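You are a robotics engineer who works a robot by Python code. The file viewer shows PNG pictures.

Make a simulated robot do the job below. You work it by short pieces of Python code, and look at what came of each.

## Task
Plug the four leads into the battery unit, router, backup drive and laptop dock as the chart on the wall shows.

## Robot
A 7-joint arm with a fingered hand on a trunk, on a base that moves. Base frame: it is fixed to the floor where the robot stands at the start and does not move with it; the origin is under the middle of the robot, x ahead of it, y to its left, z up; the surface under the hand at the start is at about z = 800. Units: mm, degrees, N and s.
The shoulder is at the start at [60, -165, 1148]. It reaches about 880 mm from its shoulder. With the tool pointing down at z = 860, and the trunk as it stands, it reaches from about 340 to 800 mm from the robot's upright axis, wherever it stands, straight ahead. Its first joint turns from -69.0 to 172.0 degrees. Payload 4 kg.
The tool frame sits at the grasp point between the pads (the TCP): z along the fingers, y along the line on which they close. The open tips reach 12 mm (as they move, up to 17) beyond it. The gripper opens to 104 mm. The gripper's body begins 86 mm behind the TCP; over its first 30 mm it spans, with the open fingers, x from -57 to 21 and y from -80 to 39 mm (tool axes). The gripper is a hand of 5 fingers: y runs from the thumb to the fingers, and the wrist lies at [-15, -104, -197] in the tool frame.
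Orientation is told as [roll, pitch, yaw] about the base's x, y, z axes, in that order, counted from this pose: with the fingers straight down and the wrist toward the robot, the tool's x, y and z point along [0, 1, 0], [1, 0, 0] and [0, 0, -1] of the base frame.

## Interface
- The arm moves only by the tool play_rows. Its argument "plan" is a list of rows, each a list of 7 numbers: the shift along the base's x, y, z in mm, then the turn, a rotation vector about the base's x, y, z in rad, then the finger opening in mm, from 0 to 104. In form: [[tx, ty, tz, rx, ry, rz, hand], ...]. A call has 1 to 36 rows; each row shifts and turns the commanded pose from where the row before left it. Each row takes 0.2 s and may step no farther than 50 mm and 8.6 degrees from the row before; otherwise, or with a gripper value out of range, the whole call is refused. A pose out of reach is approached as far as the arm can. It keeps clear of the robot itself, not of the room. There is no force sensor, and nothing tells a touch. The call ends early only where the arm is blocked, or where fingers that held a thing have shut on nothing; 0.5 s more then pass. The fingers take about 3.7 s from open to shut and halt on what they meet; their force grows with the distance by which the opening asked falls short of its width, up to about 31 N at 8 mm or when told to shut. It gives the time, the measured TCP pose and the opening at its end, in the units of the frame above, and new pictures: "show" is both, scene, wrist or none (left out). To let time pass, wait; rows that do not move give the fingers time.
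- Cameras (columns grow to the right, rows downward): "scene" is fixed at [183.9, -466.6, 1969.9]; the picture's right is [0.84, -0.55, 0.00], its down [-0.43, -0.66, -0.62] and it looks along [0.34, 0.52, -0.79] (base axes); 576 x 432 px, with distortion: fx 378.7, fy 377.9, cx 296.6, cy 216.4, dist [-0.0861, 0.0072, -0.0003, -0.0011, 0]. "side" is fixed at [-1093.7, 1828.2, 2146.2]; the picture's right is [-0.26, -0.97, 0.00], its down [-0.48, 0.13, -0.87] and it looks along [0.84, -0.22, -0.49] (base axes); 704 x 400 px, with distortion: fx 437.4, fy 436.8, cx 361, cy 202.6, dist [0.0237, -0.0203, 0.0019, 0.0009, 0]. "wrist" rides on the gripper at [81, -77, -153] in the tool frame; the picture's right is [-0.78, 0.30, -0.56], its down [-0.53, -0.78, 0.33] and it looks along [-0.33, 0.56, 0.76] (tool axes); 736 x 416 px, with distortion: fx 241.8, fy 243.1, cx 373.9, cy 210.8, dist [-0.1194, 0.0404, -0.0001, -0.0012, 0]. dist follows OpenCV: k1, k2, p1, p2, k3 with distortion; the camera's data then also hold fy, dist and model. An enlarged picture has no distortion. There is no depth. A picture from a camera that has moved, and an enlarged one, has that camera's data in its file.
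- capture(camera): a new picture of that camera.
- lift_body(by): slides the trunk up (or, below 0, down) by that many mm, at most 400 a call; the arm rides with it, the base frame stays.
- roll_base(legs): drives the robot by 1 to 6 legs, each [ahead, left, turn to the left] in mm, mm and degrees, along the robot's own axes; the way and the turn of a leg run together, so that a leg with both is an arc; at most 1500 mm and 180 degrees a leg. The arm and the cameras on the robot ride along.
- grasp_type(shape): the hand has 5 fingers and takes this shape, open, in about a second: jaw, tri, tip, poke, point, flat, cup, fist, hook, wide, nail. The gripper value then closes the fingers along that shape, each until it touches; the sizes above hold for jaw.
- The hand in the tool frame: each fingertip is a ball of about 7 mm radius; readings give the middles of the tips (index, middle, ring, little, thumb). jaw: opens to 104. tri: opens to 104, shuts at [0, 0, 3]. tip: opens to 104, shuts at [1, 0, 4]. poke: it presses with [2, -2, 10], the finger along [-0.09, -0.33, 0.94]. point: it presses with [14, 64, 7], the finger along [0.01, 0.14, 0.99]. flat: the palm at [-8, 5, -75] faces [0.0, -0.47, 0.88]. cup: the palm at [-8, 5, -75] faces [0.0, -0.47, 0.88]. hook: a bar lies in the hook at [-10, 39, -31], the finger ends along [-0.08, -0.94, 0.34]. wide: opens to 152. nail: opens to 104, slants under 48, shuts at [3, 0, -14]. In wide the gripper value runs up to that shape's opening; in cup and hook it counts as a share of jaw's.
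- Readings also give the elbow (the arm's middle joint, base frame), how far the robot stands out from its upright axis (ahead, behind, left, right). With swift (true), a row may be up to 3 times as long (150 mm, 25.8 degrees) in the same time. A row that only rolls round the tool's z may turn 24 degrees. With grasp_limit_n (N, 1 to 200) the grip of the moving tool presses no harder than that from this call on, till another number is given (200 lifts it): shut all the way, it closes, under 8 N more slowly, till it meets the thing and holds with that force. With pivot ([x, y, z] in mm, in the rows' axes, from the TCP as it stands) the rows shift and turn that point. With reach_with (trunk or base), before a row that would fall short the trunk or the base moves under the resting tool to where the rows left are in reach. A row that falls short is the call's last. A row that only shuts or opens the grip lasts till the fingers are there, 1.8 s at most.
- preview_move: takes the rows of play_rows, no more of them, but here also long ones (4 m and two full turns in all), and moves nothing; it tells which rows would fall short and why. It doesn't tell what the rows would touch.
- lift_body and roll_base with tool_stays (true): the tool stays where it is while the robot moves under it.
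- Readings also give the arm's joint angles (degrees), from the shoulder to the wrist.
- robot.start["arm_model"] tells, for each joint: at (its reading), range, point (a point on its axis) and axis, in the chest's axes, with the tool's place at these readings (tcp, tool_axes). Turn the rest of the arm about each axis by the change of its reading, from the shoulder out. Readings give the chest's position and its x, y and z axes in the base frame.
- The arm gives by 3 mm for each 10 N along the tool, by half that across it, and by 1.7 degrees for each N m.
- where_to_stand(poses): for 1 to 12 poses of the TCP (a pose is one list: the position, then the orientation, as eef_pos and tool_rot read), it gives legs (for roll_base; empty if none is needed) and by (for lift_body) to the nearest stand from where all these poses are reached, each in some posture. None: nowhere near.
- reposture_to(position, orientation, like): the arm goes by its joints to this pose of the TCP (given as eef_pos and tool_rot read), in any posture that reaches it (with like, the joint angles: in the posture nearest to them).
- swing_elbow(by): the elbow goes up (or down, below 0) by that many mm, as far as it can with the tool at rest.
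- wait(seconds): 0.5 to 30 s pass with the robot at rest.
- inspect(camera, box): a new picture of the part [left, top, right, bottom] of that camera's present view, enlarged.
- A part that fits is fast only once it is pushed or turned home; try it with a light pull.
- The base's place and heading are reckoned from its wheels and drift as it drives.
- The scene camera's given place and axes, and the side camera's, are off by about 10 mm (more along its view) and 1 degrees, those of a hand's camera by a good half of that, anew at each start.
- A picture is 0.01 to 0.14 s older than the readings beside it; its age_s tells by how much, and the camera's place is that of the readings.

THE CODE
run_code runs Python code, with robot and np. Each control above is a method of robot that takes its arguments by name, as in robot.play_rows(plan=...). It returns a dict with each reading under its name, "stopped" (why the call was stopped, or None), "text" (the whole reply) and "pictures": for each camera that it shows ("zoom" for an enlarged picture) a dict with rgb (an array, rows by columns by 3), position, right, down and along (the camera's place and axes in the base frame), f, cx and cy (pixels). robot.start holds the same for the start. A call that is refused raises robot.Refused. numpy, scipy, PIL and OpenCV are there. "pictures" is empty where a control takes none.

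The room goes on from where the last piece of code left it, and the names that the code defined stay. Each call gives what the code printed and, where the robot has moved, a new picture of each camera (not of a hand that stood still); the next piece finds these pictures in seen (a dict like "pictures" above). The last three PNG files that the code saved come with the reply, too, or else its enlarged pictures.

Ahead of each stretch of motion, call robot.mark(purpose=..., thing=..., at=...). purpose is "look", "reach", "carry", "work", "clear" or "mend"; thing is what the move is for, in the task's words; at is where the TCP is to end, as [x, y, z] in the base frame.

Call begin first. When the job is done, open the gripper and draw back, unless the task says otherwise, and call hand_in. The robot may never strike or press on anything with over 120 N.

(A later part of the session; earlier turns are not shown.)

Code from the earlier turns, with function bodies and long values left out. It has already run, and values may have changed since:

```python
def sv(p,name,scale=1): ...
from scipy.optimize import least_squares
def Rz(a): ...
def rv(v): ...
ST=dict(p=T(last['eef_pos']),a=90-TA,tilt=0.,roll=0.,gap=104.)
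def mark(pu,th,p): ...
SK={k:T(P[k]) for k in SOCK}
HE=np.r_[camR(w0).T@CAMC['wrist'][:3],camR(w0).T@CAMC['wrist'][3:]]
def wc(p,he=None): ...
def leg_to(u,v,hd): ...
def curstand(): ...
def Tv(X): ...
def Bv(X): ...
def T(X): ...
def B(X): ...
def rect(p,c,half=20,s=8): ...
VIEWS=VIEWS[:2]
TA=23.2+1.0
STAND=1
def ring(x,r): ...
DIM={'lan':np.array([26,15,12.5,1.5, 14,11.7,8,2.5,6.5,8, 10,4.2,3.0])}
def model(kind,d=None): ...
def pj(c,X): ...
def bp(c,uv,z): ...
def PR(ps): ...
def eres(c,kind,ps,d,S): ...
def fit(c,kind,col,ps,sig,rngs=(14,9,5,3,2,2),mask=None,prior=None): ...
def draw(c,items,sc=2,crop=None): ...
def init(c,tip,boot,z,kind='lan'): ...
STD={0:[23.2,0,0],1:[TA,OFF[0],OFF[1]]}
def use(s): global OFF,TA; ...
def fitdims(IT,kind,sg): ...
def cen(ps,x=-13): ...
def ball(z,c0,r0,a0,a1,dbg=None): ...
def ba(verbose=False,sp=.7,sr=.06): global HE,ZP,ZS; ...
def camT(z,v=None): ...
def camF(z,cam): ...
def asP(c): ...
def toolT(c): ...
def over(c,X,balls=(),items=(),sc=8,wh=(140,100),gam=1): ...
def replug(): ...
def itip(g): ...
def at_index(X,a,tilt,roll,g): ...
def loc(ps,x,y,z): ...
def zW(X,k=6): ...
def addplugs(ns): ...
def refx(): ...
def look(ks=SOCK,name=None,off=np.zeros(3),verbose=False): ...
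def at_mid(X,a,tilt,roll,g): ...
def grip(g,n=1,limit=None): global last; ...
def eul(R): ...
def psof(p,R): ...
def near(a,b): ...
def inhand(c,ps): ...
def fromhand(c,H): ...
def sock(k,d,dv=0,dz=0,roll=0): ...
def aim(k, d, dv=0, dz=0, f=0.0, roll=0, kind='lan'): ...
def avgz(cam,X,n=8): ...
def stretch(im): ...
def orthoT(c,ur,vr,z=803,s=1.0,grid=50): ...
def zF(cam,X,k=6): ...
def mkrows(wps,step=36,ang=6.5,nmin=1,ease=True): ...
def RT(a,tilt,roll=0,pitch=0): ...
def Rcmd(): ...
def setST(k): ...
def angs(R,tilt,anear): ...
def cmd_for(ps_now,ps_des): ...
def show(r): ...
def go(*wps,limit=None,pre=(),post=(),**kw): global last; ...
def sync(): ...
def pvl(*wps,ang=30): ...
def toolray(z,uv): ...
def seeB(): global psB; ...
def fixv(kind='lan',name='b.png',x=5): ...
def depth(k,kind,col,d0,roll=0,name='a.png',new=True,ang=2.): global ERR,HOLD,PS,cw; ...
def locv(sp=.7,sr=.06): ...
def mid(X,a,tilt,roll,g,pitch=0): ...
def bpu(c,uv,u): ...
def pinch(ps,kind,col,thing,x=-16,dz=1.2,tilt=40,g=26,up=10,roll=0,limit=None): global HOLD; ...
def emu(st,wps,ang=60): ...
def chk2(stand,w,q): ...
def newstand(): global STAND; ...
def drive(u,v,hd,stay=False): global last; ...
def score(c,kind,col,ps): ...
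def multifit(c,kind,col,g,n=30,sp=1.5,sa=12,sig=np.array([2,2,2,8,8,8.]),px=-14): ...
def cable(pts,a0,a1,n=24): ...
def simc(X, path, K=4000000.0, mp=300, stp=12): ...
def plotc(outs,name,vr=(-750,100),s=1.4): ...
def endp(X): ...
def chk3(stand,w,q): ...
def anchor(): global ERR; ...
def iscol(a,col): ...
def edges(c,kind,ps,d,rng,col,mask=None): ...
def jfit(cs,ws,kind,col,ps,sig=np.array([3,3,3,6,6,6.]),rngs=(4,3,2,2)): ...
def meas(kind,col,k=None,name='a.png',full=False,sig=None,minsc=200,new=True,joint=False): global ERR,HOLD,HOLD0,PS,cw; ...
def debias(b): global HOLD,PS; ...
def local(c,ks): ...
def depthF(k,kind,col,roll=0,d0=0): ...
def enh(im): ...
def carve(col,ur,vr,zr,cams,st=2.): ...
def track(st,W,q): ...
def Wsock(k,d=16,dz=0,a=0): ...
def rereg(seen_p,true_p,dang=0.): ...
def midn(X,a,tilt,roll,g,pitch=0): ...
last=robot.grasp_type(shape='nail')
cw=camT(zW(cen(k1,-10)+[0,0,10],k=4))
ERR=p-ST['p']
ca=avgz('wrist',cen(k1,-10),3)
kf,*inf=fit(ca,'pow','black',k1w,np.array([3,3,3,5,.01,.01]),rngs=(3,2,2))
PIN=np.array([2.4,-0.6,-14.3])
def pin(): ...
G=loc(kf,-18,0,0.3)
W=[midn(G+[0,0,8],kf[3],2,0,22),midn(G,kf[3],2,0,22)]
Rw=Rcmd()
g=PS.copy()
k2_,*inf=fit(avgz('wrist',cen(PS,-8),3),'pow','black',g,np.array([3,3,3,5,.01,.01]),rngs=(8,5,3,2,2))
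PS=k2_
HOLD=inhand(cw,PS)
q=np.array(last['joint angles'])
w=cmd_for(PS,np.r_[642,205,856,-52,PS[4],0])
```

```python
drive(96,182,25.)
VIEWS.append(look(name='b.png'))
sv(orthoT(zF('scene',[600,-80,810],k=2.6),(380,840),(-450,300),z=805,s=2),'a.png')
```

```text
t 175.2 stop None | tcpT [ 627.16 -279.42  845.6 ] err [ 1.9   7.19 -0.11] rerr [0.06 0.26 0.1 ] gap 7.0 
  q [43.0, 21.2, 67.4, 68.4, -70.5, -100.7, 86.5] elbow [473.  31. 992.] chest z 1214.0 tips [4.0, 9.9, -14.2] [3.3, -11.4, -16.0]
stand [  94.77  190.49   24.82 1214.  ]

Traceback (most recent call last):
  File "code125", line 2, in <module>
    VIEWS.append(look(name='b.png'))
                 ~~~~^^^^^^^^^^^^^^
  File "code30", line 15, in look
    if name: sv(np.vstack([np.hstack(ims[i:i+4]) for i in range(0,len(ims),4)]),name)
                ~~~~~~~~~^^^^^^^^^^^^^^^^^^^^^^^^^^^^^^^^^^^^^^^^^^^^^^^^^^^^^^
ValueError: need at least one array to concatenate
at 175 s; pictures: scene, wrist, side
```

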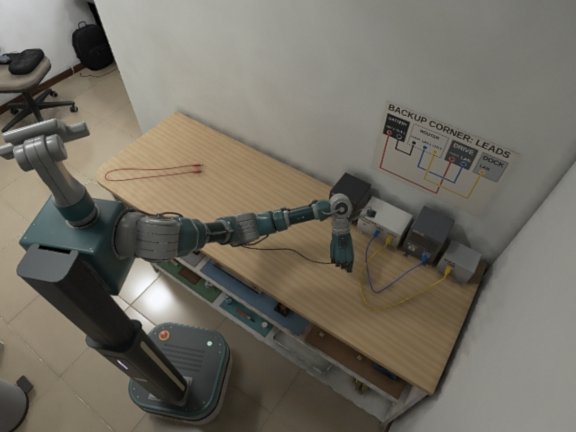

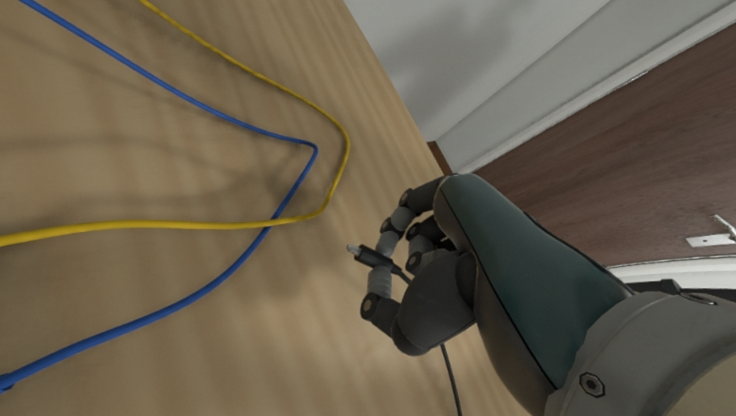

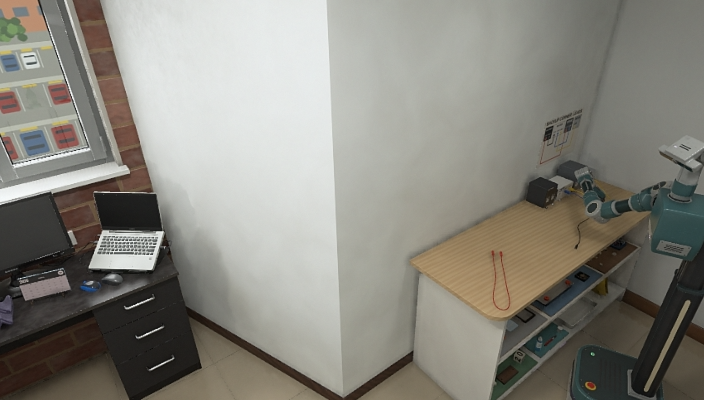

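```python
anchor();meas('pow','black',minsc=100,name='c.png');pin()
cS1=avgz('scene',PS[:3],3);cD1=avgz('side',PS[:3],3);cW1=cw;PS1=PS.copy()
w=cmd_for(PS,np.r_[705,-258,856,-3,PS[4],0])
if pvl(w):
    mark('carry','black lead plug to router POWER',SK['rpow']+[-20,0,-14])
    go(w,step=20,ang=5.5)
    VIEWS.append(look(name='b.png',off=np.array([0,8,0.])))
    sv(orthoT(zF('side',[600,-80,810],k=4),(380,840),(-450,300),z=805,s=2),'a.png')
```

```text
anchor [2.16 6.09 1.47] [-0.02  0.19  0.11]

plug [ 644.51 -295.55  863.14  -46.19    3.09    0.01] score 174 [0.23, array([0.2 , 0.02, 0.32, 0.12, 0.26, 0.01])] 
  moved in hand [1.82 0.7  1.02 4.74 1.88 0.  ] ERR [0. 0. 0.]
  pinch in plug [-20.76  -1.53  -0.47] tips [4.0, 9.9, -14.2] [3.3, -11.4, -16.0] mid z -58.0
2 every row is in reach

t 177.7 stop None | tcpT [ 682.47 -260.19  837.9 ] err [ 0.22 -1.43 -2.14] rerr [ 0.1  -0.02  0.1 ] gap 6.6 
  q [36.0, 15.1, 61.7, 78.9, -54.8, -84.0, 53.1] elbow [443.  55. 957.] chest z 1214.0 tips [4.3, 8.8, -14.4] [3.2, -12.9, -15.2]
out2 -; rpow -; lan1 -; lan2 -; dpow -; dlan -
at 178 s; pictures: scene, wrist, side, c.png, b.png, a.png
```

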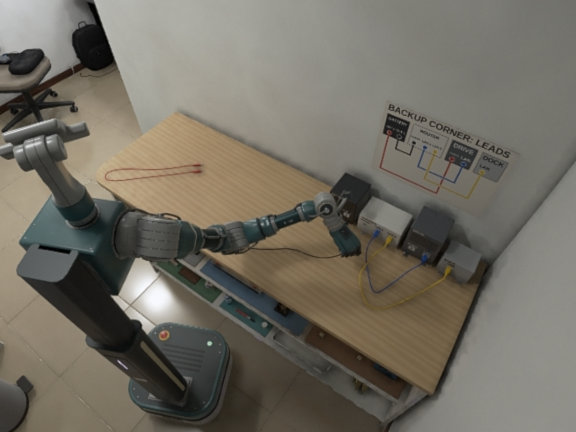

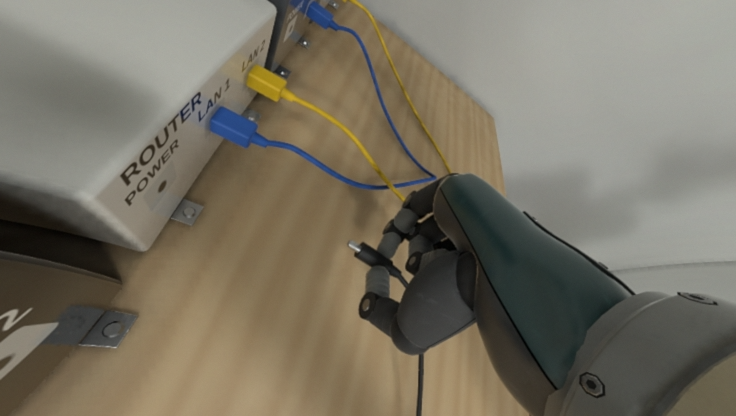

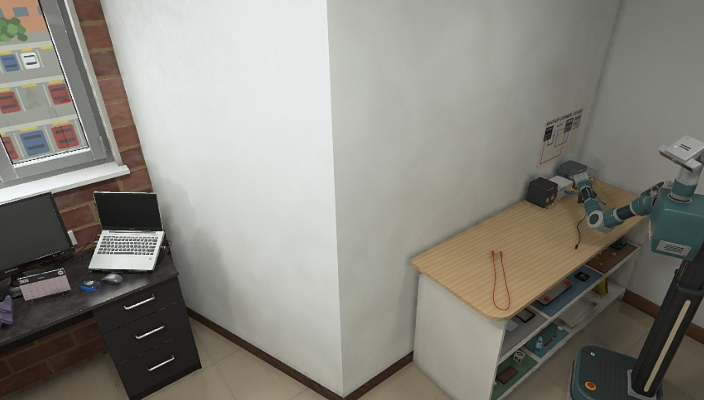

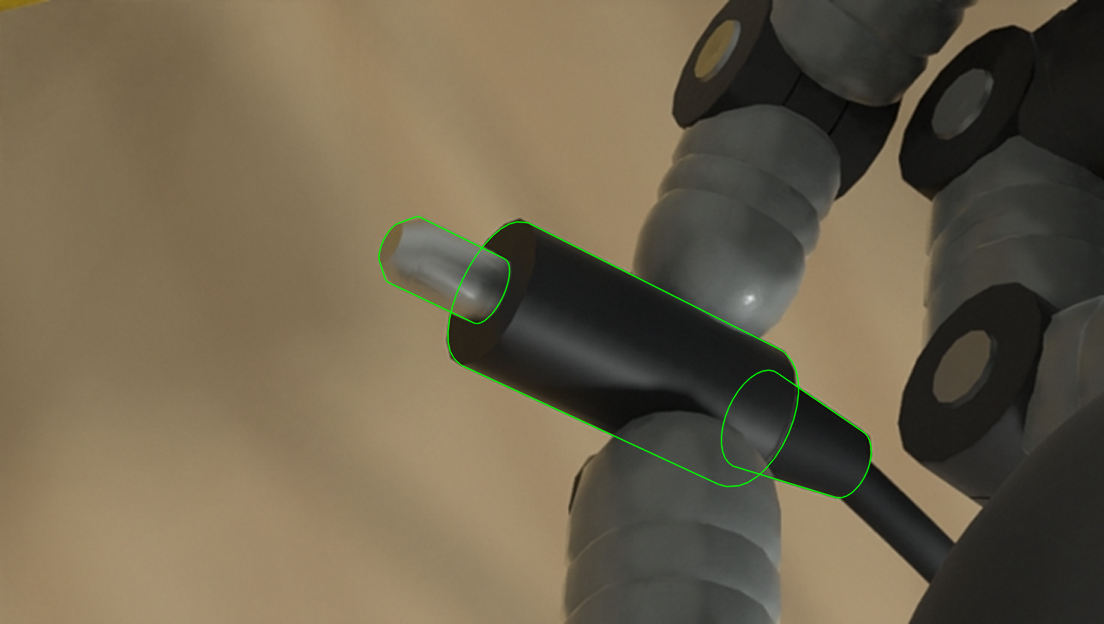

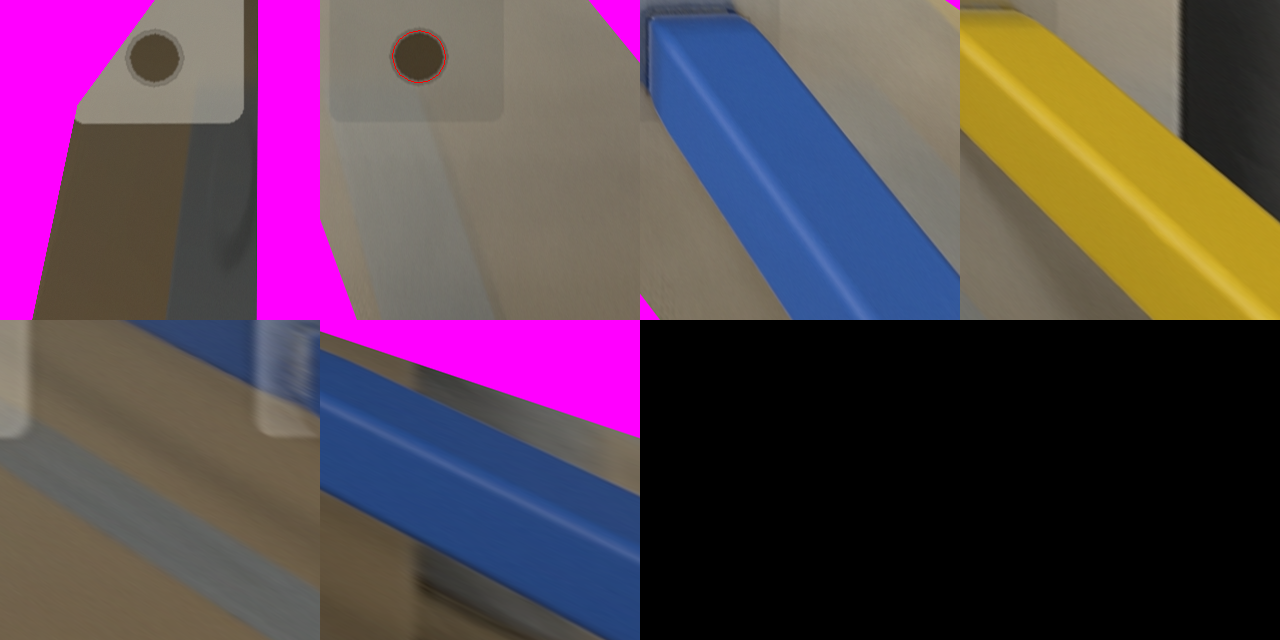

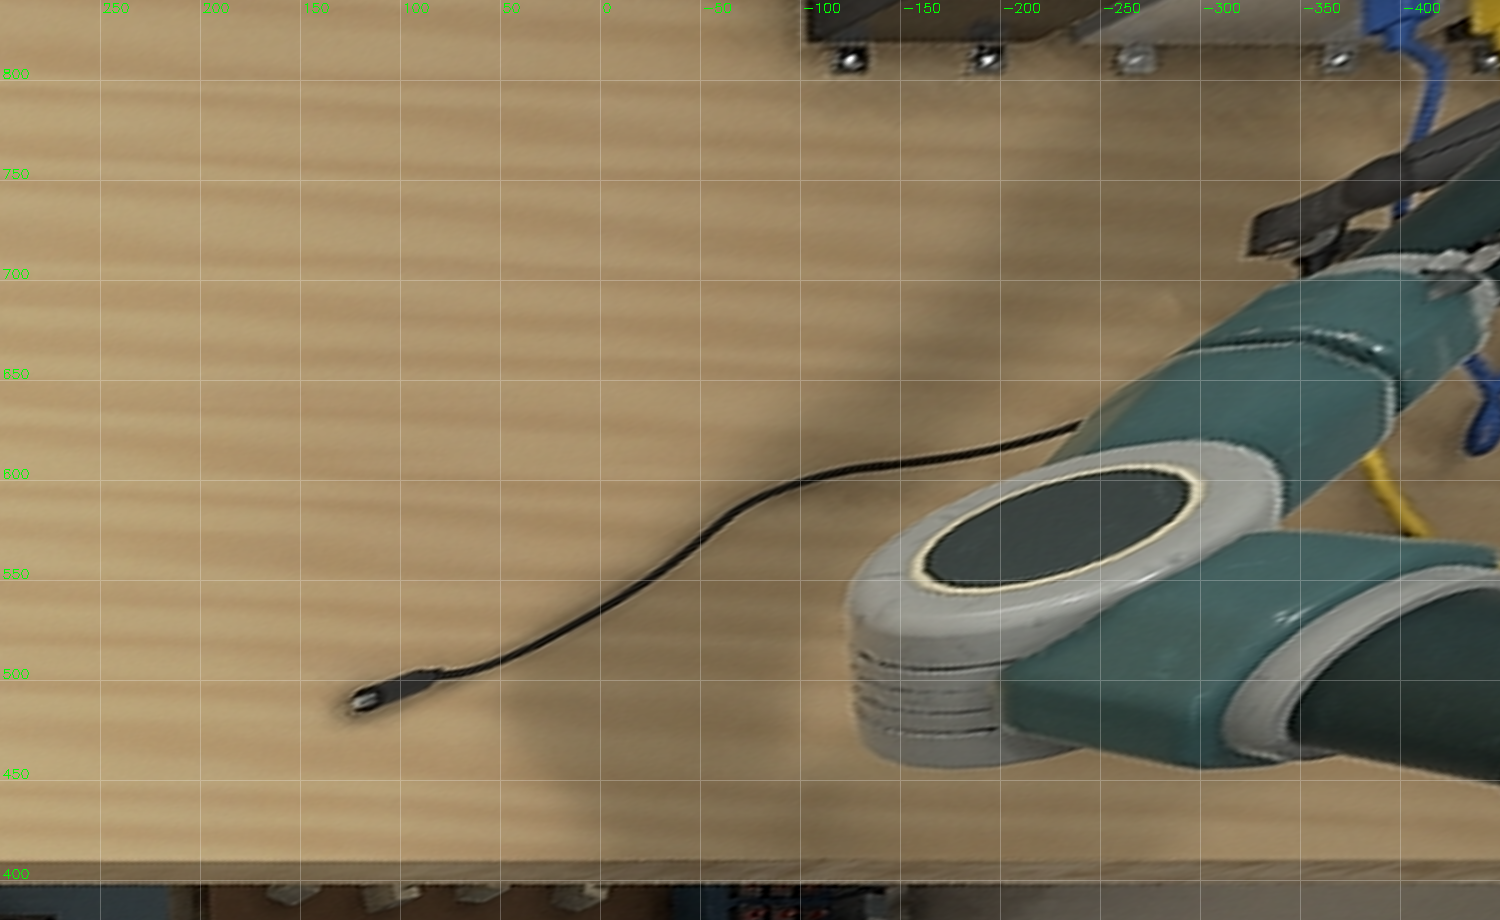

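```python
VIEWS.pop()
VIEWS[:]=[v for v in VIEWS if v['ob'] or v['stand']<4]+[VIEWS[-1]]
rereg(ST['p'],ST['p']+[-5.5,-9,0],0)
VIEWS.append(look(name='b.png'))
```

```text
anchor [ -3.78 -11.63  -1.73] [ 0.15 -0.02  0.13]
stand [  89.28  181.26   24.82 1214.  ]
rpow [ 1.2 -2.3]; lan1 -; lan2 -; dpow [-0.5 -1.7]
at 178 s; pictures: b.png
```

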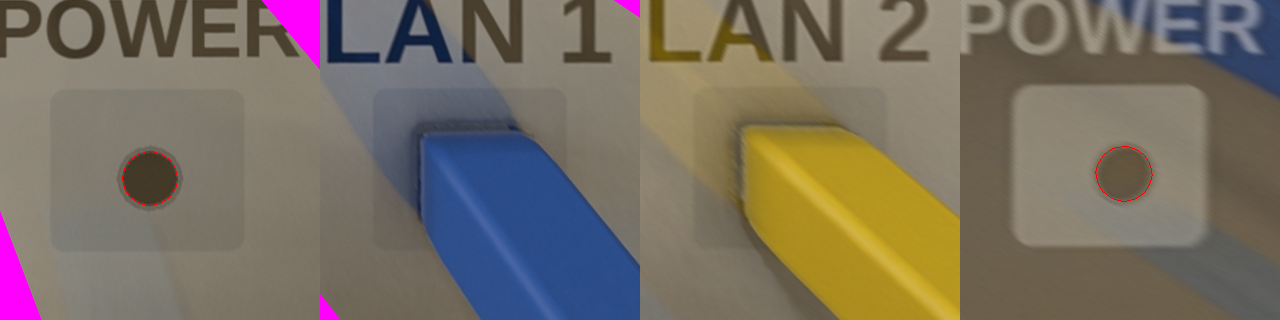

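```python
def regstand(sp=.7,sr=.06,sa=.6):
    vs=[v for v in VIEWS if v['stand']==STAND and v['ob']];Rh=rv(np.radians(HE[3:]));s0=np.array(STD[STAND],float)
    def f(x):
        Rs=Rz(-x[0]);r=[[(x[0]-s0[0])/sa]]
        for v,d in zip(vs,x[3:].reshape(-1,6)):
            o=Rs@(v['pos']+v['R']@HE[:3])+[x[1],x[2],0]+d[:3];R=rv(np.radians(d[3:]))@Rs@v['R']@Rh
            Y=(np.array([SK[k] for k in v['ob']])-o)@R
            r+=[((Y[:,:2]/Y[:,2:]-np.array(list(v['ob'].values()))[:,:2])*1400/.5).ravel(),d[:3]/sp,d[3:]/sr]
        return np.concatenate(r)
    s=least_squares(f,np.r_[s0,np.zeros(6*len(vs))],x_scale='jac');pB=B(ST['p']);aB=ST['a']+TA
    STD[STAND]=list(s.x[:3]);use(STAND);ST['p']=T(pB);ST['a']=aB-TA
    for v,d in zip(vs,s.x[3:].reshape(-1,6)): v['d']=d
    print('stand reg',s.x[:3]-s0,'cost',round(s.cost,1),'d',s.x[-6:])
v=look(ks=['out2'],off=np.array([0,-3,-8.]));VIEWS[-1]['ob'].update(v['ob'])
regstand()
meas('pow','black',minsc=100,new=False);pin();fixv('pow',x=-10)
for k,col in [('lan1','blue'),('lan2','yellow')]:
    g=sock(k,0,roll=90);c=camT(zW(cen(g,-12)));q,*inf=fit(c,'lan',col,g,np.array([3,3,3,1,1,.3]),rngs=(14,9,5,3,2,2));print(k,q[:3]-SK[k],q[3:],inf[:2])
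```

```text
out2 [5.3 5.5]
stand reg [ 0.05  0.97 -1.21] cost 0.2 d [ 0.   -0.    0.3   0.01 -0.   -0.  ]
plug [ 701.19 -274.41  852.4   -11.      0.29    0.16] score 213 [0.3, array([0.11, 0.12, 0.27, 0.14, 0.27, 0.01])] 
  moved in hand [ 0.1  -1.19 -1.13 -3.33 -0.92  0.  ] ERR [0.   0.03 0.28]
  pinch in plug [-20.11  -1.39   0.67] tips [4.3, 8.8, -14.4] [3.2, -12.9, -15.2] mid z -58.0
lan1 [0.13 0.85 0.84] [-0.21 -0.34 90.09] [305, 0.24]
lan2 [0.07 1.59 1.32] [-1.19 -2.   90.08] [250, 0.01]
at 178 s; pictures: a.png, b.png
```

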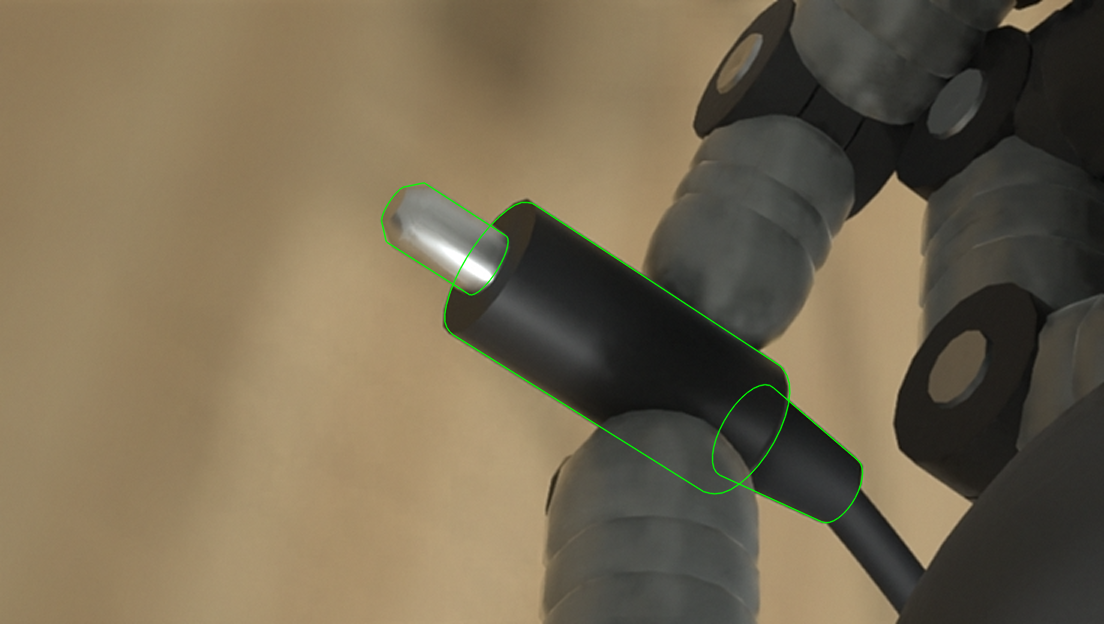

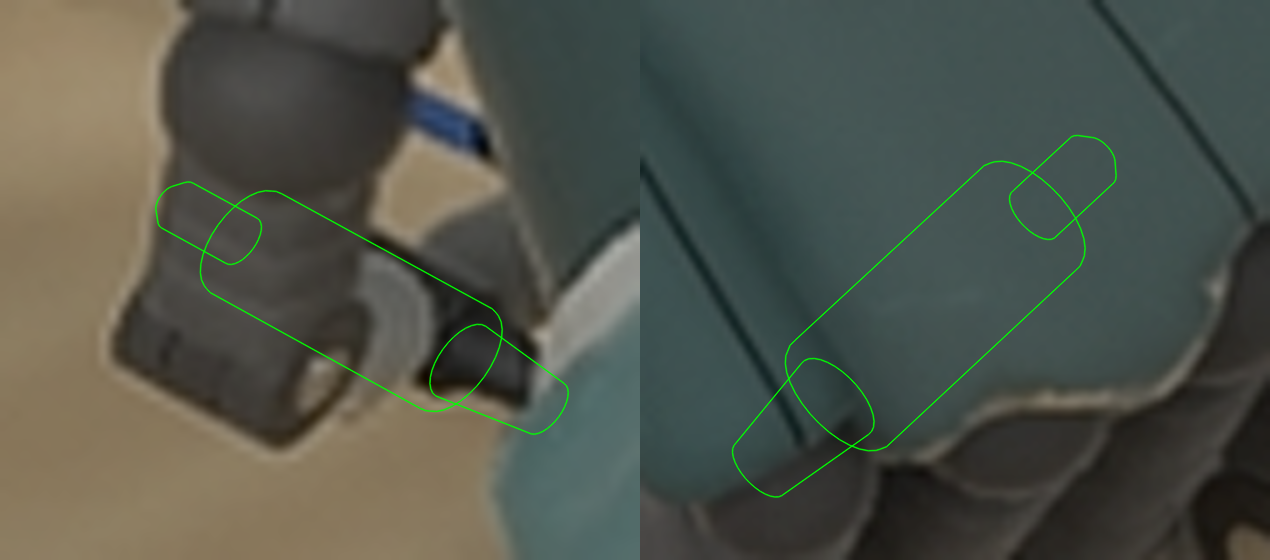

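```python
D0=DIM['pow'].copy()
def fitall(c,kind,col,ps,sig,sg):
    d0=DIM[kind].copy();d=d0.copy();p0=ps.copy()
    for rng in (4,3,2):
        S=edges(c,kind,ps,d,rng,col)
        s=least_squares(lambda x:np.r_[eres(c,kind,x[:6],x[6:],S),(x[:6]-p0)/sig,(x[6:]-d0)/sg],np.r_[ps,d],loss='soft_l1',f_scale=.5,max_nfev=30,x_scale='jac');ps,d=s.x[:6],s.x[6:]
    return ps,d,np.median(abs(s.fun))
print(*fitall(ca,'pow','black',kf.copy(),np.array([3,3,3,5,.01,.01]),np.array([.01,1,.5,.01,1,.5,.5,.01,1,1])))
# previous pose, re-registered
v1=[v for v in VIEWS if v['stand']==STAND][0];Rh=rv(np.radians(HE[3:]))
cW1b=dict(cW1,o=T(v1['pos']+v1['R']@HE[:3]),R=Rz(-TA)@v1['R']@Rh);print(cW1b['o']-cW1['o'])
P1=PS1+np.r_[cW1b['o']-cW1['o'],0,0,0]
cD=avgz('side',cen(PS,-15),8)
sv(np.hstack([over(cS1,cen(P1,-3),items=[('pow',P1)],sc=10,wh=(80,70),gam=.8),over(cD,cen(PS,-20),sc=14,wh=(60,50),gam=.55)]),'a.png');print(ST)
```

```text
[619.7  185.42 806.94 -70.1    0.    -0.  ] [26.1  11.61  0.63  8.9   5.62  1.7   3.18 10.1   4.11  2.95] 0.03355807825614354
[ -4.82 -10.9    0.  ]
{'p': array([ 679.19, -272.24,  838.31]), 'a': np.float64(-8.603928995482672), 'tilt': np.float64(2.0), 'roll': np.float64(0.14696325881298256), 'gap': np.float64(0.0), 'pitch': np.float64(-0.10683261061335639)}
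at 178 s; pictures: a.png
```

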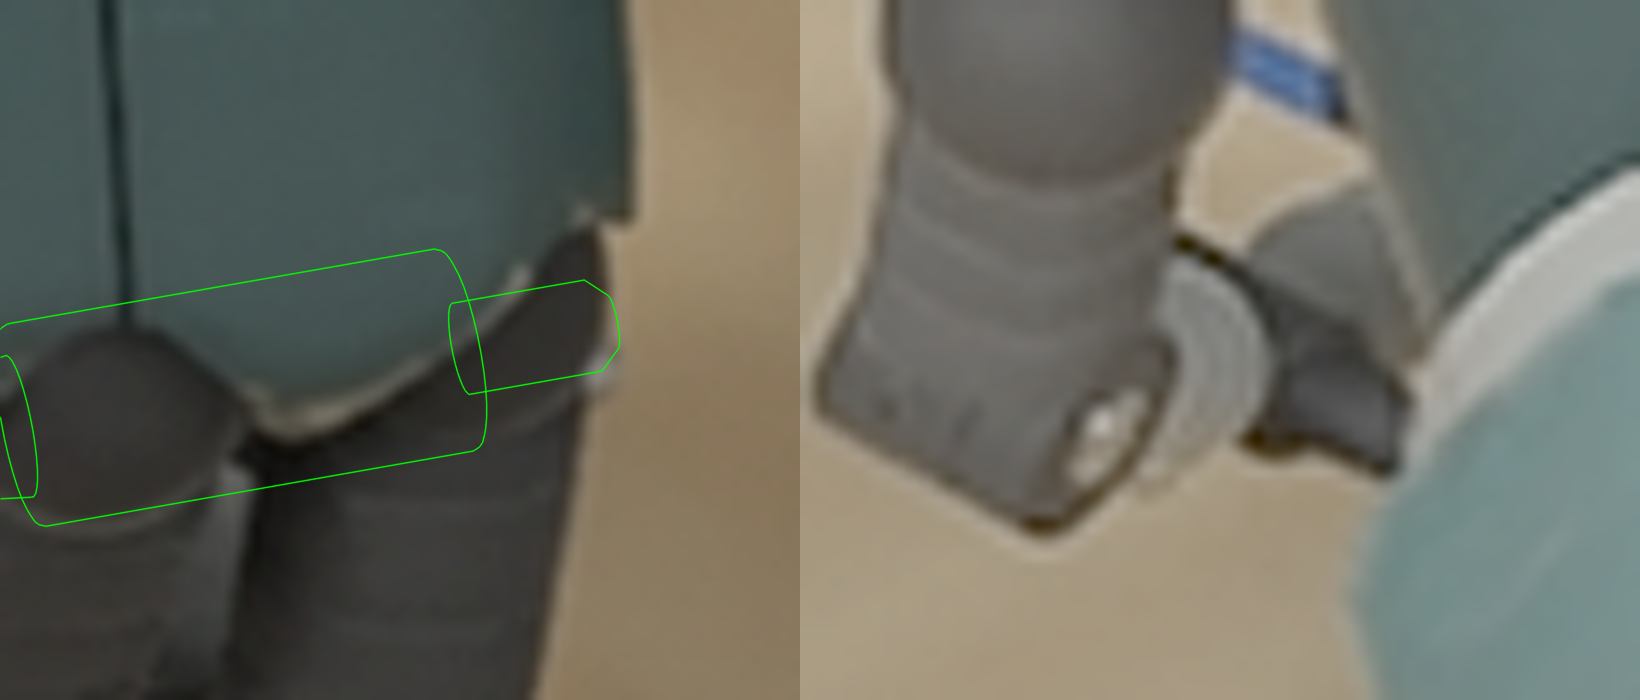

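```python
DIM['pow']=np.array([26.1,11.63,.6,8.9,5.58,1.65,3.18,10.1,4.11,2.95])
cA=avgz('wrist',cen(PS,-10),6)
for c,g in [(cA,PS),(cW1b,P1)]:
    for dp in (-4,0,4):
        g2=g.copy();g2[4]+=dp;g2[:3]+=cen(g,-13)-cen(g2,-13)
        q,*inf=fit(c,'pow','black',g2,np.array([4,4,4,8,8,.01]),rngs=(12,8,5,3,2,2,2));h=inhand(c,q);print(q,inf[:2],'pinch',(PIN-h[0])@h[1],'tip in tool',h[0]+h[1][:,0]*8.9)
    print(*fitall(c,'pow','black',q.copy(),np.array([3,3,3,5,5,.01]),np.array([.01,.2,.2,.01,.2,.2,.2,.01,.2,.2])))
    if c is cA: PA=q
    else: P1=q
sv(np.hstack([over(cS1,cen(P1,3),items=[('pow',P1)],sc=10,wh=(50,70),gam=.8),over(cD,cen(PA,-20),items=[('pow',PA)],sc=14,wh=(60,50),gam=.55)]),'a.png');sv(over(cA,cen(PA,-12),items=[('pow',PA)],sc=3.5,wh=(420,300),gam=.6),'b.png')
```

```text
[ 701.6  -274.02  853.35  -10.6     1.22    0.16] [248, 0.26] pinch [-20.45  -1.71   0.05] tip in tool [ 31.79  -1.29 -13.9 ]
[ 701.59 -274.02  853.35  -10.62    1.19    0.16] [248, 0.27] pinch [-20.45  -1.71   0.05] tip in tool [ 31.79  -1.29 -13.89]
[ 701.59 -274.02  853.34  -10.6     1.21    0.16] [249, 0.26] pinch [-20.45  -1.71   0.06] tip in tool [ 31.79  -1.29 -13.89]
[ 701.97 -273.61  854.27  -10.17    2.06    0.16] [26.1  11.57  0.8   8.9   5.45  1.72  3.27 10.1   4.12  2.97] 0.266306352518471
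[ 639.6  -306.41  863.    -46.3     3.04    0.01] [203, 0.26] pinch [-20.72  -1.45  -0.34] tip in tool [ 31.72  -4.94 -15.24]
[ 639.64 -306.41  863.07  -46.28    3.1     0.01] [203, 0.25] pinch [-20.75  -1.48  -0.38] tip in tool [ 31.75  -4.98 -15.32]
[ 639.64 -306.41  863.06  -46.28    3.1     0.01] [203, 0.26] pinch [-20.75  -1.47  -0.38] tip in tool [ 31.75  -4.98 -15.31]
[ 639.61 -306.39  863.03  -46.29    3.09    0.01] [26.1  11.65  0.67  8.9   5.46  1.63  3.27 10.1   4.11  2.95] 0.2282571194994572
at 178 s; pictures: a.png, b.png
```

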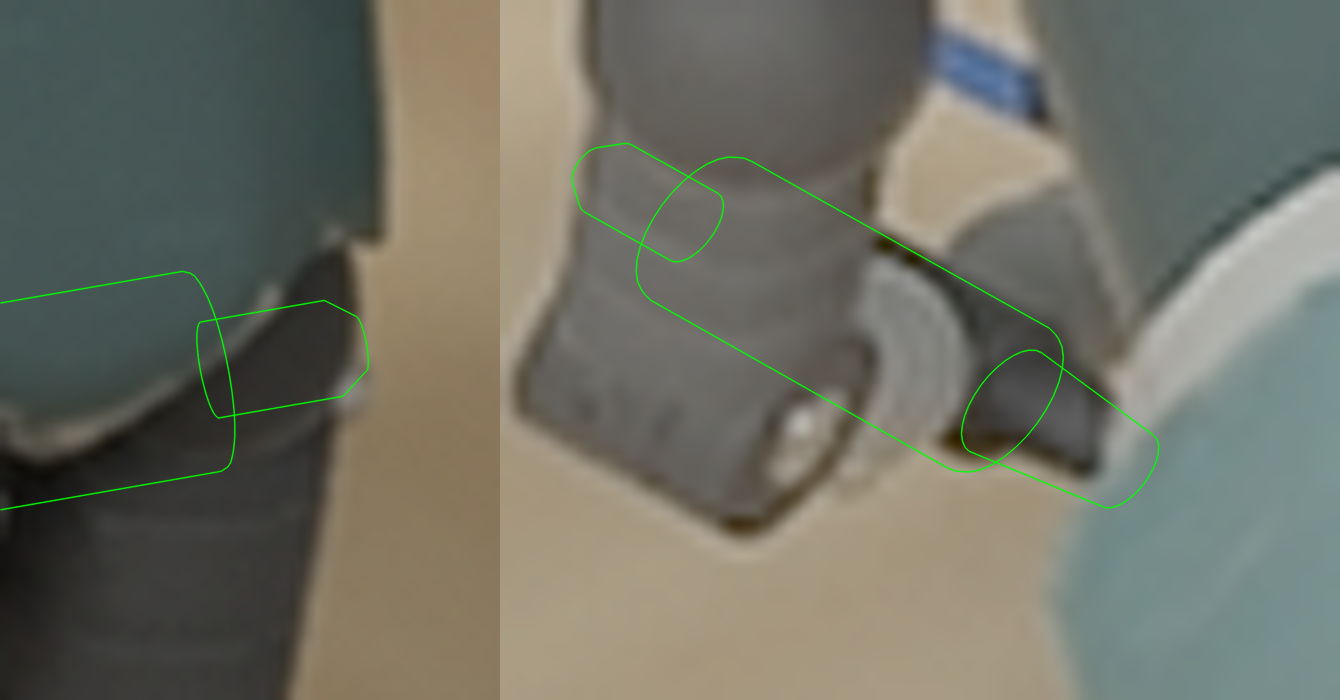

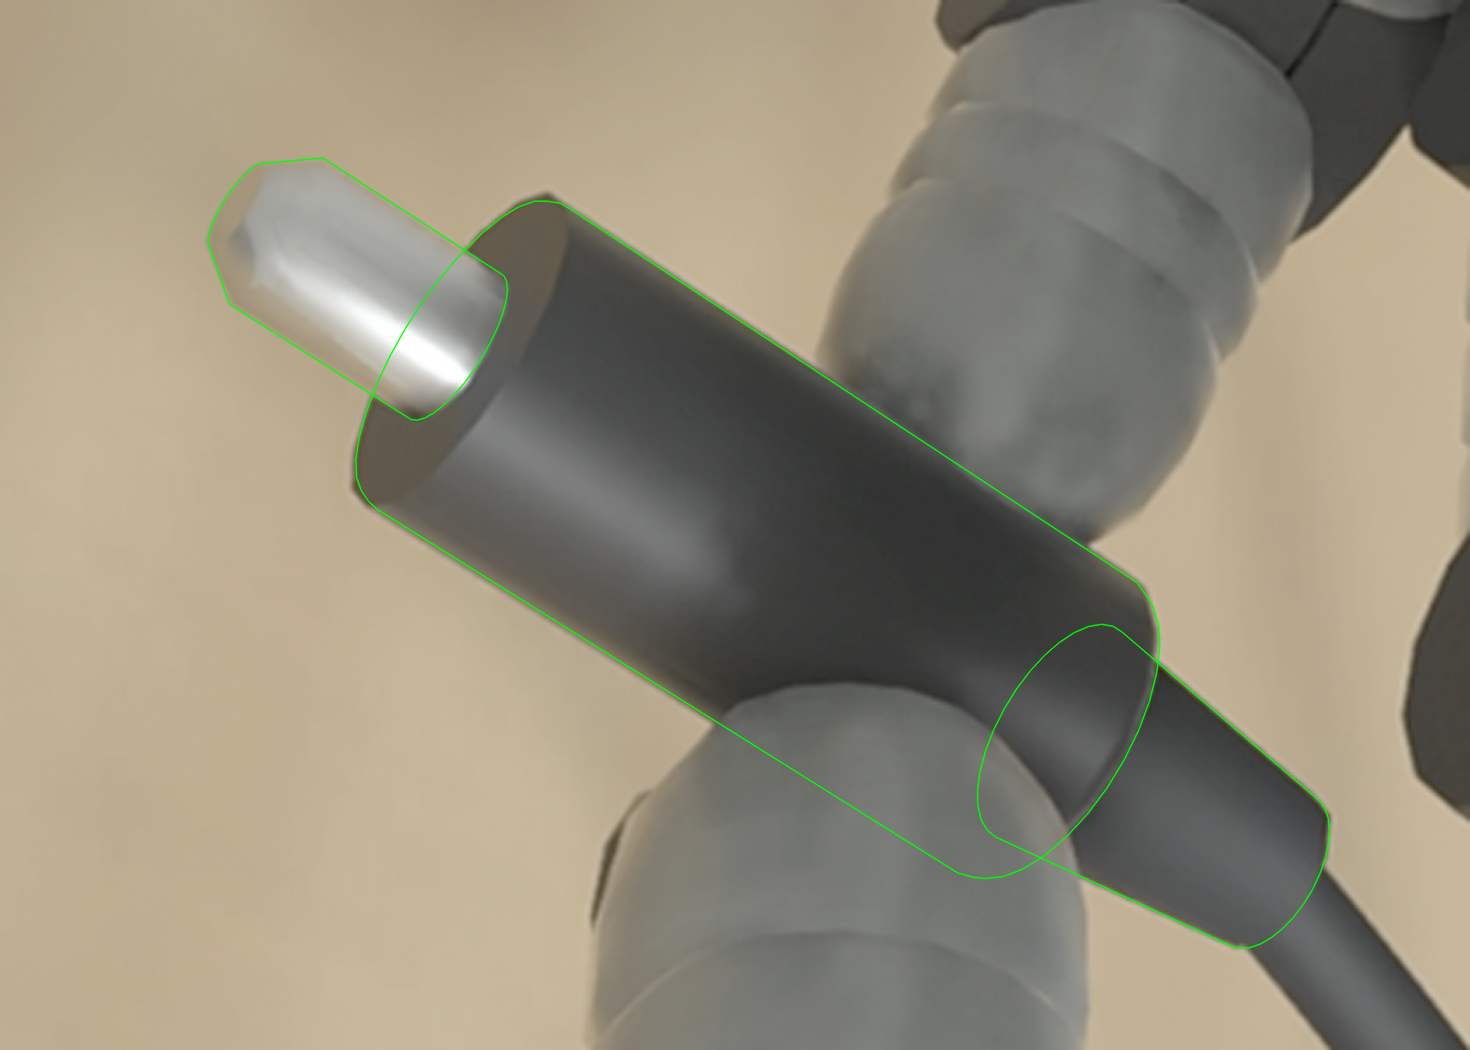

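```python
PS=PA.copy();HOLD=inhand(cA,PS)
SEAT={}
for k,col in [('lan1','blue'),('lan2','yellow'),('dlan','blue')]:
    g=sock(k,-0.2,roll=90);c=camT(zW(cen(g,-14)));q,*inf=fit(c,'lan',col,g,np.array([.3,.3,.05,1.5,1.5,.3]),rngs=(14,9,5,3,2,2));SEAT[k]=('lan',col,q);print(k,q[:3]-SK[k],q[3:],inf[:2])
def locp(ks,xmax=-8,sp=.8,sr=.06,name=None):
    v=VIEWS[-1];v['d']=np.zeros(6);cs=[camT(zW(cen(SEAT[k][2],-20))) for k in ks];d=np.zeros(6)
    sh=lambda c,d:dict(c,o=c['o']+d[:3],R=rv(np.radians(d[3:]))@c['R'])
    for rng in (20,12,6,3,2):
        Ss=[]
        for k,c in zip(ks,cs):
            kind,col,q=SEAT[k];c2=sh(c,d);a_,b_=pj(c2,cen(q,xmax)),pj(c2,cen(q,-30));e=(a_-b_)/np.linalg.norm(a_-b_)
            Ss.append(edges(c2,kind,q,None,rng,col,mask=lambda x:(x-a_)@e>0))
        rob=lambda e:np.sign(e)*np.sqrt(np.log1p((e/(rng/4))**2))*(rng/4)/2.5
        s=least_squares(lambda d:np.concatenate([rob(eres(sh(c,d),SEAT[k][0],SEAT[k][2],None,S)) for k,c,S in zip(ks,cs,Ss) if len(S)]+[d[:3]/sp,d[3:]/sr]),d,x_scale='jac');d=s.x
    v['d']=d;print('  locp',d,[len(S) for S in Ss],round(2.5*np.median(abs(s.fun)),2))
    if name: sv(np.hstack([draw(sh(c,d),[(SEAT[k][0],SEAT[k][2])],1) for k,c in zip(ks,cs)]),name)
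def aimp(k,d,dv=0,dz=0,f=0.,yaw=0,pitch=0):
    des=PS.copy();des[3:5]=PS[3:5]+f*(np.array([yaw,pitch])-PS[3:5]);des[:3]=SK[k]+[d,dv,dz]-PR(des)[:,0]*8.9
    return cmd_for(PS,des)
w=aimp('rpow',-31,0.5,0,f=1,yaw=1,pitch=1)
if pvl(w,aimp('rpow',14,0.5,0,f=1,yaw=1,pitch=1)):
    mark('carry','black lead plug to router POWER',w['p'])
    go(w,step=16,ang=4)
    VIEWS.append(look(ks=[]));locp(['lan1','lan2'],xmax=-14,name='c.png');HOLD0=HOLD
    meas('pow','black','rpow',minsc=100,new=False);pin();fixv('pow',x=-12)
```

```text
lan1 [0.22 0.25 0.06] [-1.13 -1.6  90.19] [299, 0.25]
lan2 [0.13 0.29 0.07] [-2.67 -3.37 89.38] [249, 0.24]
dlan [ 0.36  0.41 -0.01] [-0.68  0.73 89.79] [179, 0.02]
2 every row is in reach

t 179.7 stop None | tcpT [ 755.01 -265.79  832.3 ] err [-1.73  3.69  1.16] rerr [-0.15 -0.13 -0.03] gap 6.8 
  q [41.2, 21.2, 57.1, 62.4, -52.0, -76.0, 52.1] elbow [465.  21. 987.] chest z 1214.0 tips [4.3, 8.8, -14.4] [3.0, -11.9, -15.1]

  locp [-0.02 -0.89 -0.39  0.01  0.    0.01] [155, 128] 0.22
plug [ 778.23 -264.12  846.76    2.23    1.46    0.05] score 232 [0.26, array([0.08, 0.12, 0.24, 0.11, 0.23, 0.01])] 
  moved in hand [-0.36  0.22  0.18  1.3   0.33  0.  ] ERR [-0.48  2.41  0.72]
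  tip-socket [-31.89   3.29   0.74] shoulder [-40.78   2.95   0.51]
  pinch in plug [-20.14  -1.48  -0.01] tips [4.3, 8.8, -14.4] [3.0, -11.9, -15.1] mid z -58.0
at 180 s; pictures: scene, wrist, side, c.png, a.png, b.png
```

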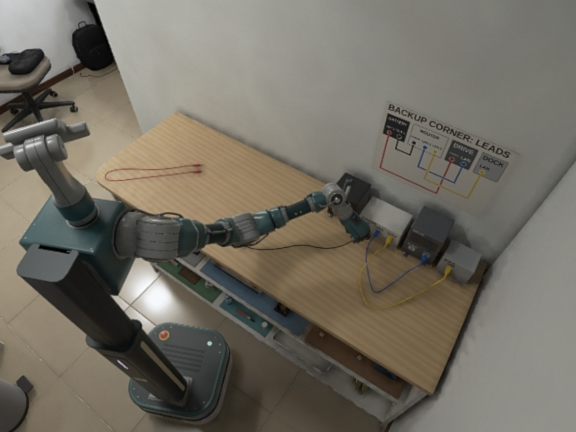

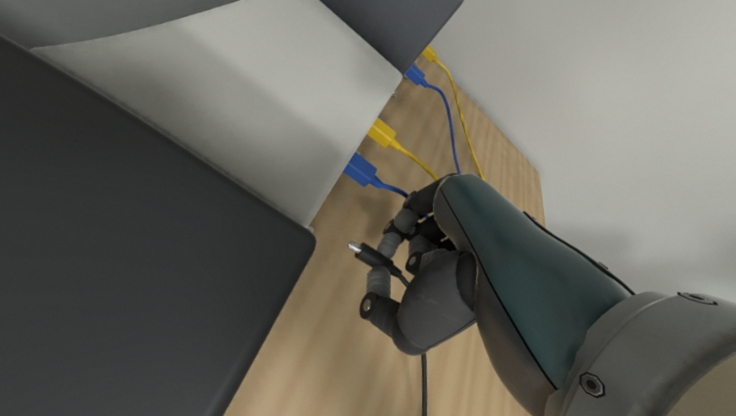

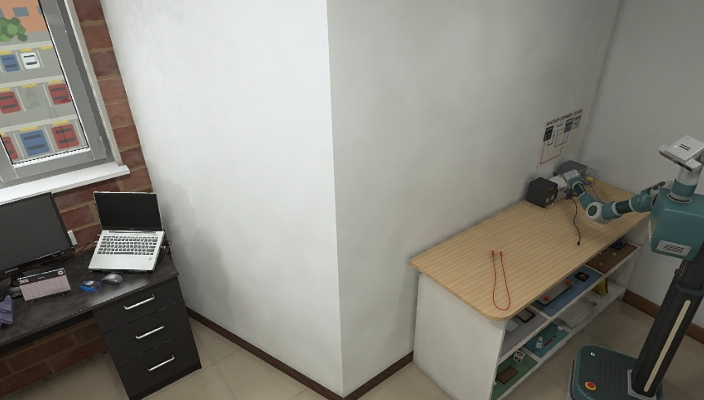

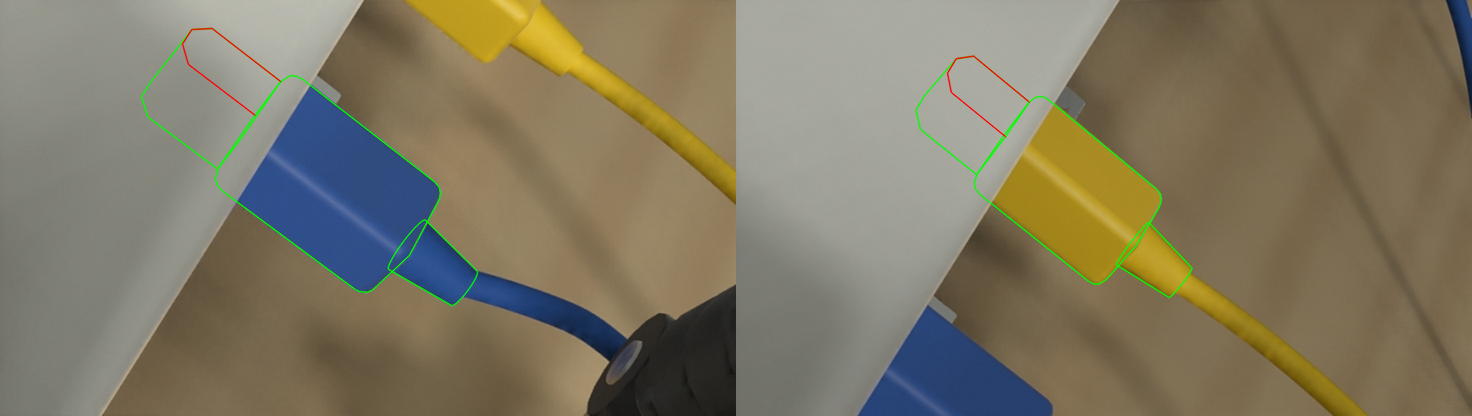

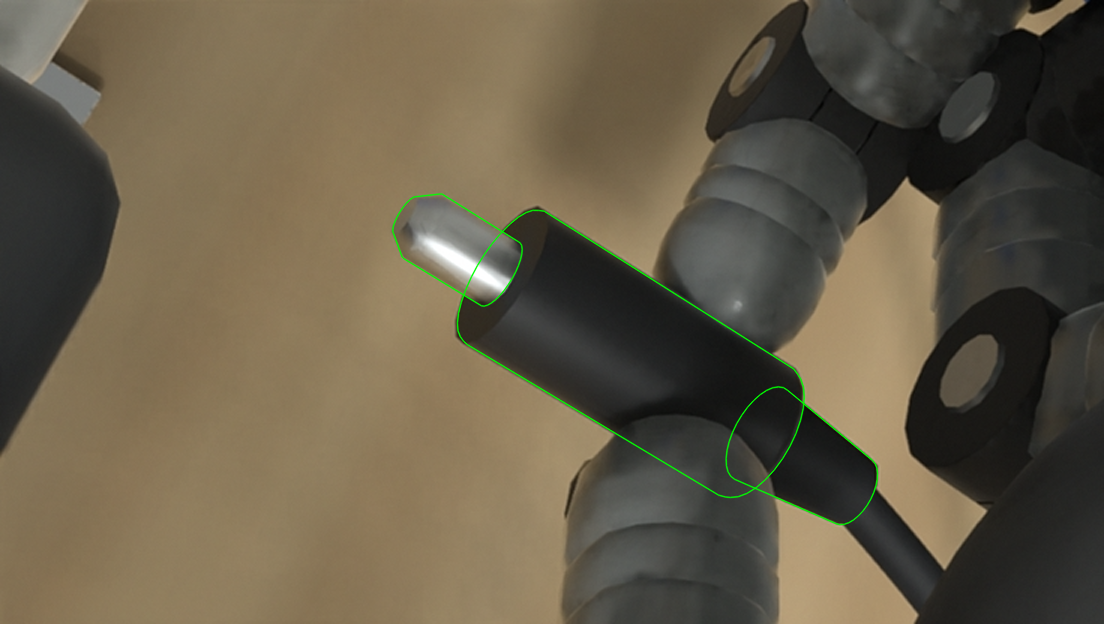

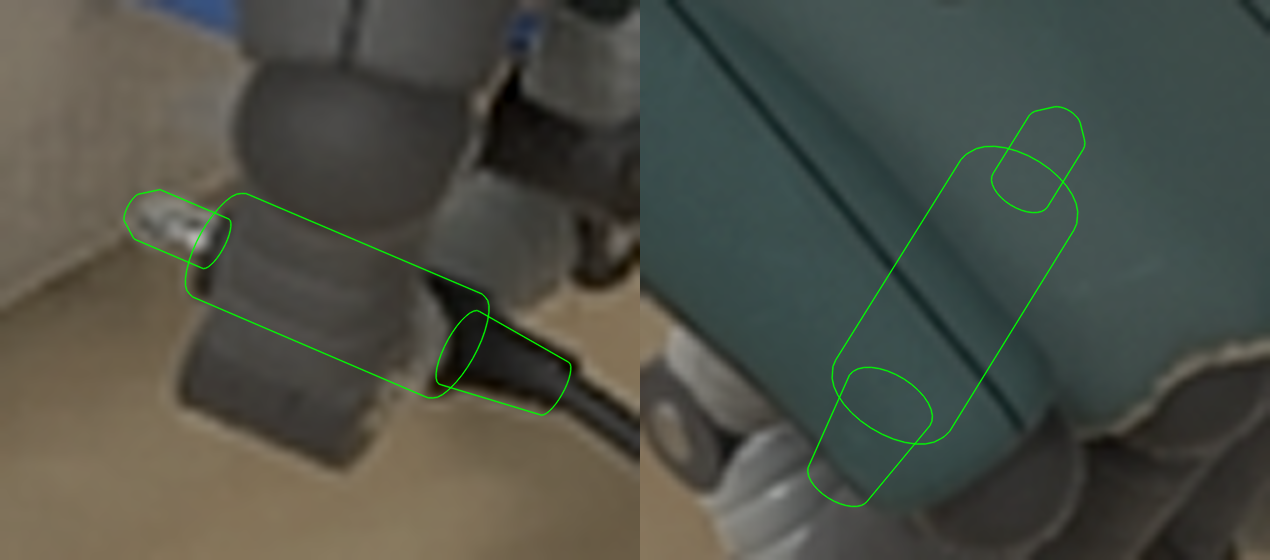

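```python
w=aimp('rpow',-2.5,0.3,0,f=1,yaw=0.3,pitch=1.2)
mark('carry','black lead plug to router POWER',w['p'])
go(w,step=9)
def blind(k,ks=('lan1','lan2'),xmax=-21,col='black'):
    global PS,ERR,cD
    VIEWS.append(look(ks=[]))
    if ks: locp(list(ks),xmax=xmax,name='c.png')
    c=camT(robot.capture(camera='wrist')['pictures']['wrist']);PS=fromhand(c,HOLD);p,R=toolT(c);ERR=p-ST['p']
    print('  tip-socket',cen(PS,8.9)-SK[k],PS[3:],'ERR',ERR)
    cD=avgz('side',SK[k],8);X=SK[k]+[-18,0,0]
    sv(np.vstack([over(cD,X,sc=14,wh=(76,44),gam=.6),over(cD,X,items=[('pow',PS)],balls=[(SK[k],.3)],sc=14,wh=(76,44),gam=.6)]),'a.png')
    sv(draw(camT(zW(cen(PS,-20))),[('pow',PS)],1.3),'b.png')
blind('rpow')
```

```text
t 180.9 stop None | tcpT [ 784.24 -268.74  829.2 ] err [-1.72  2.69 -1.34] rerr [0.04 0.02 0.21] gap 6.8 
  q [45.9, 25.6, 54.7, 50.3, -54.8, -74.4, 59.0] elbow [ 485.    7. 1012.] chest z 1214.3 tips [4.3, 8.8, -14.4] [3.0, -11.9, -15.1]

  locp [-0.22 -1.36  0.78 -0.02  0.01  0.01] [82, 93] 0.19
  tip-socket [-4.46 -0.84 -2.06] [0.61 1.   0.23] ERR [-2.48  1.15 -1.24]
at 181 s; pictures: scene, wrist, side, c.png, a.png, b.png
```

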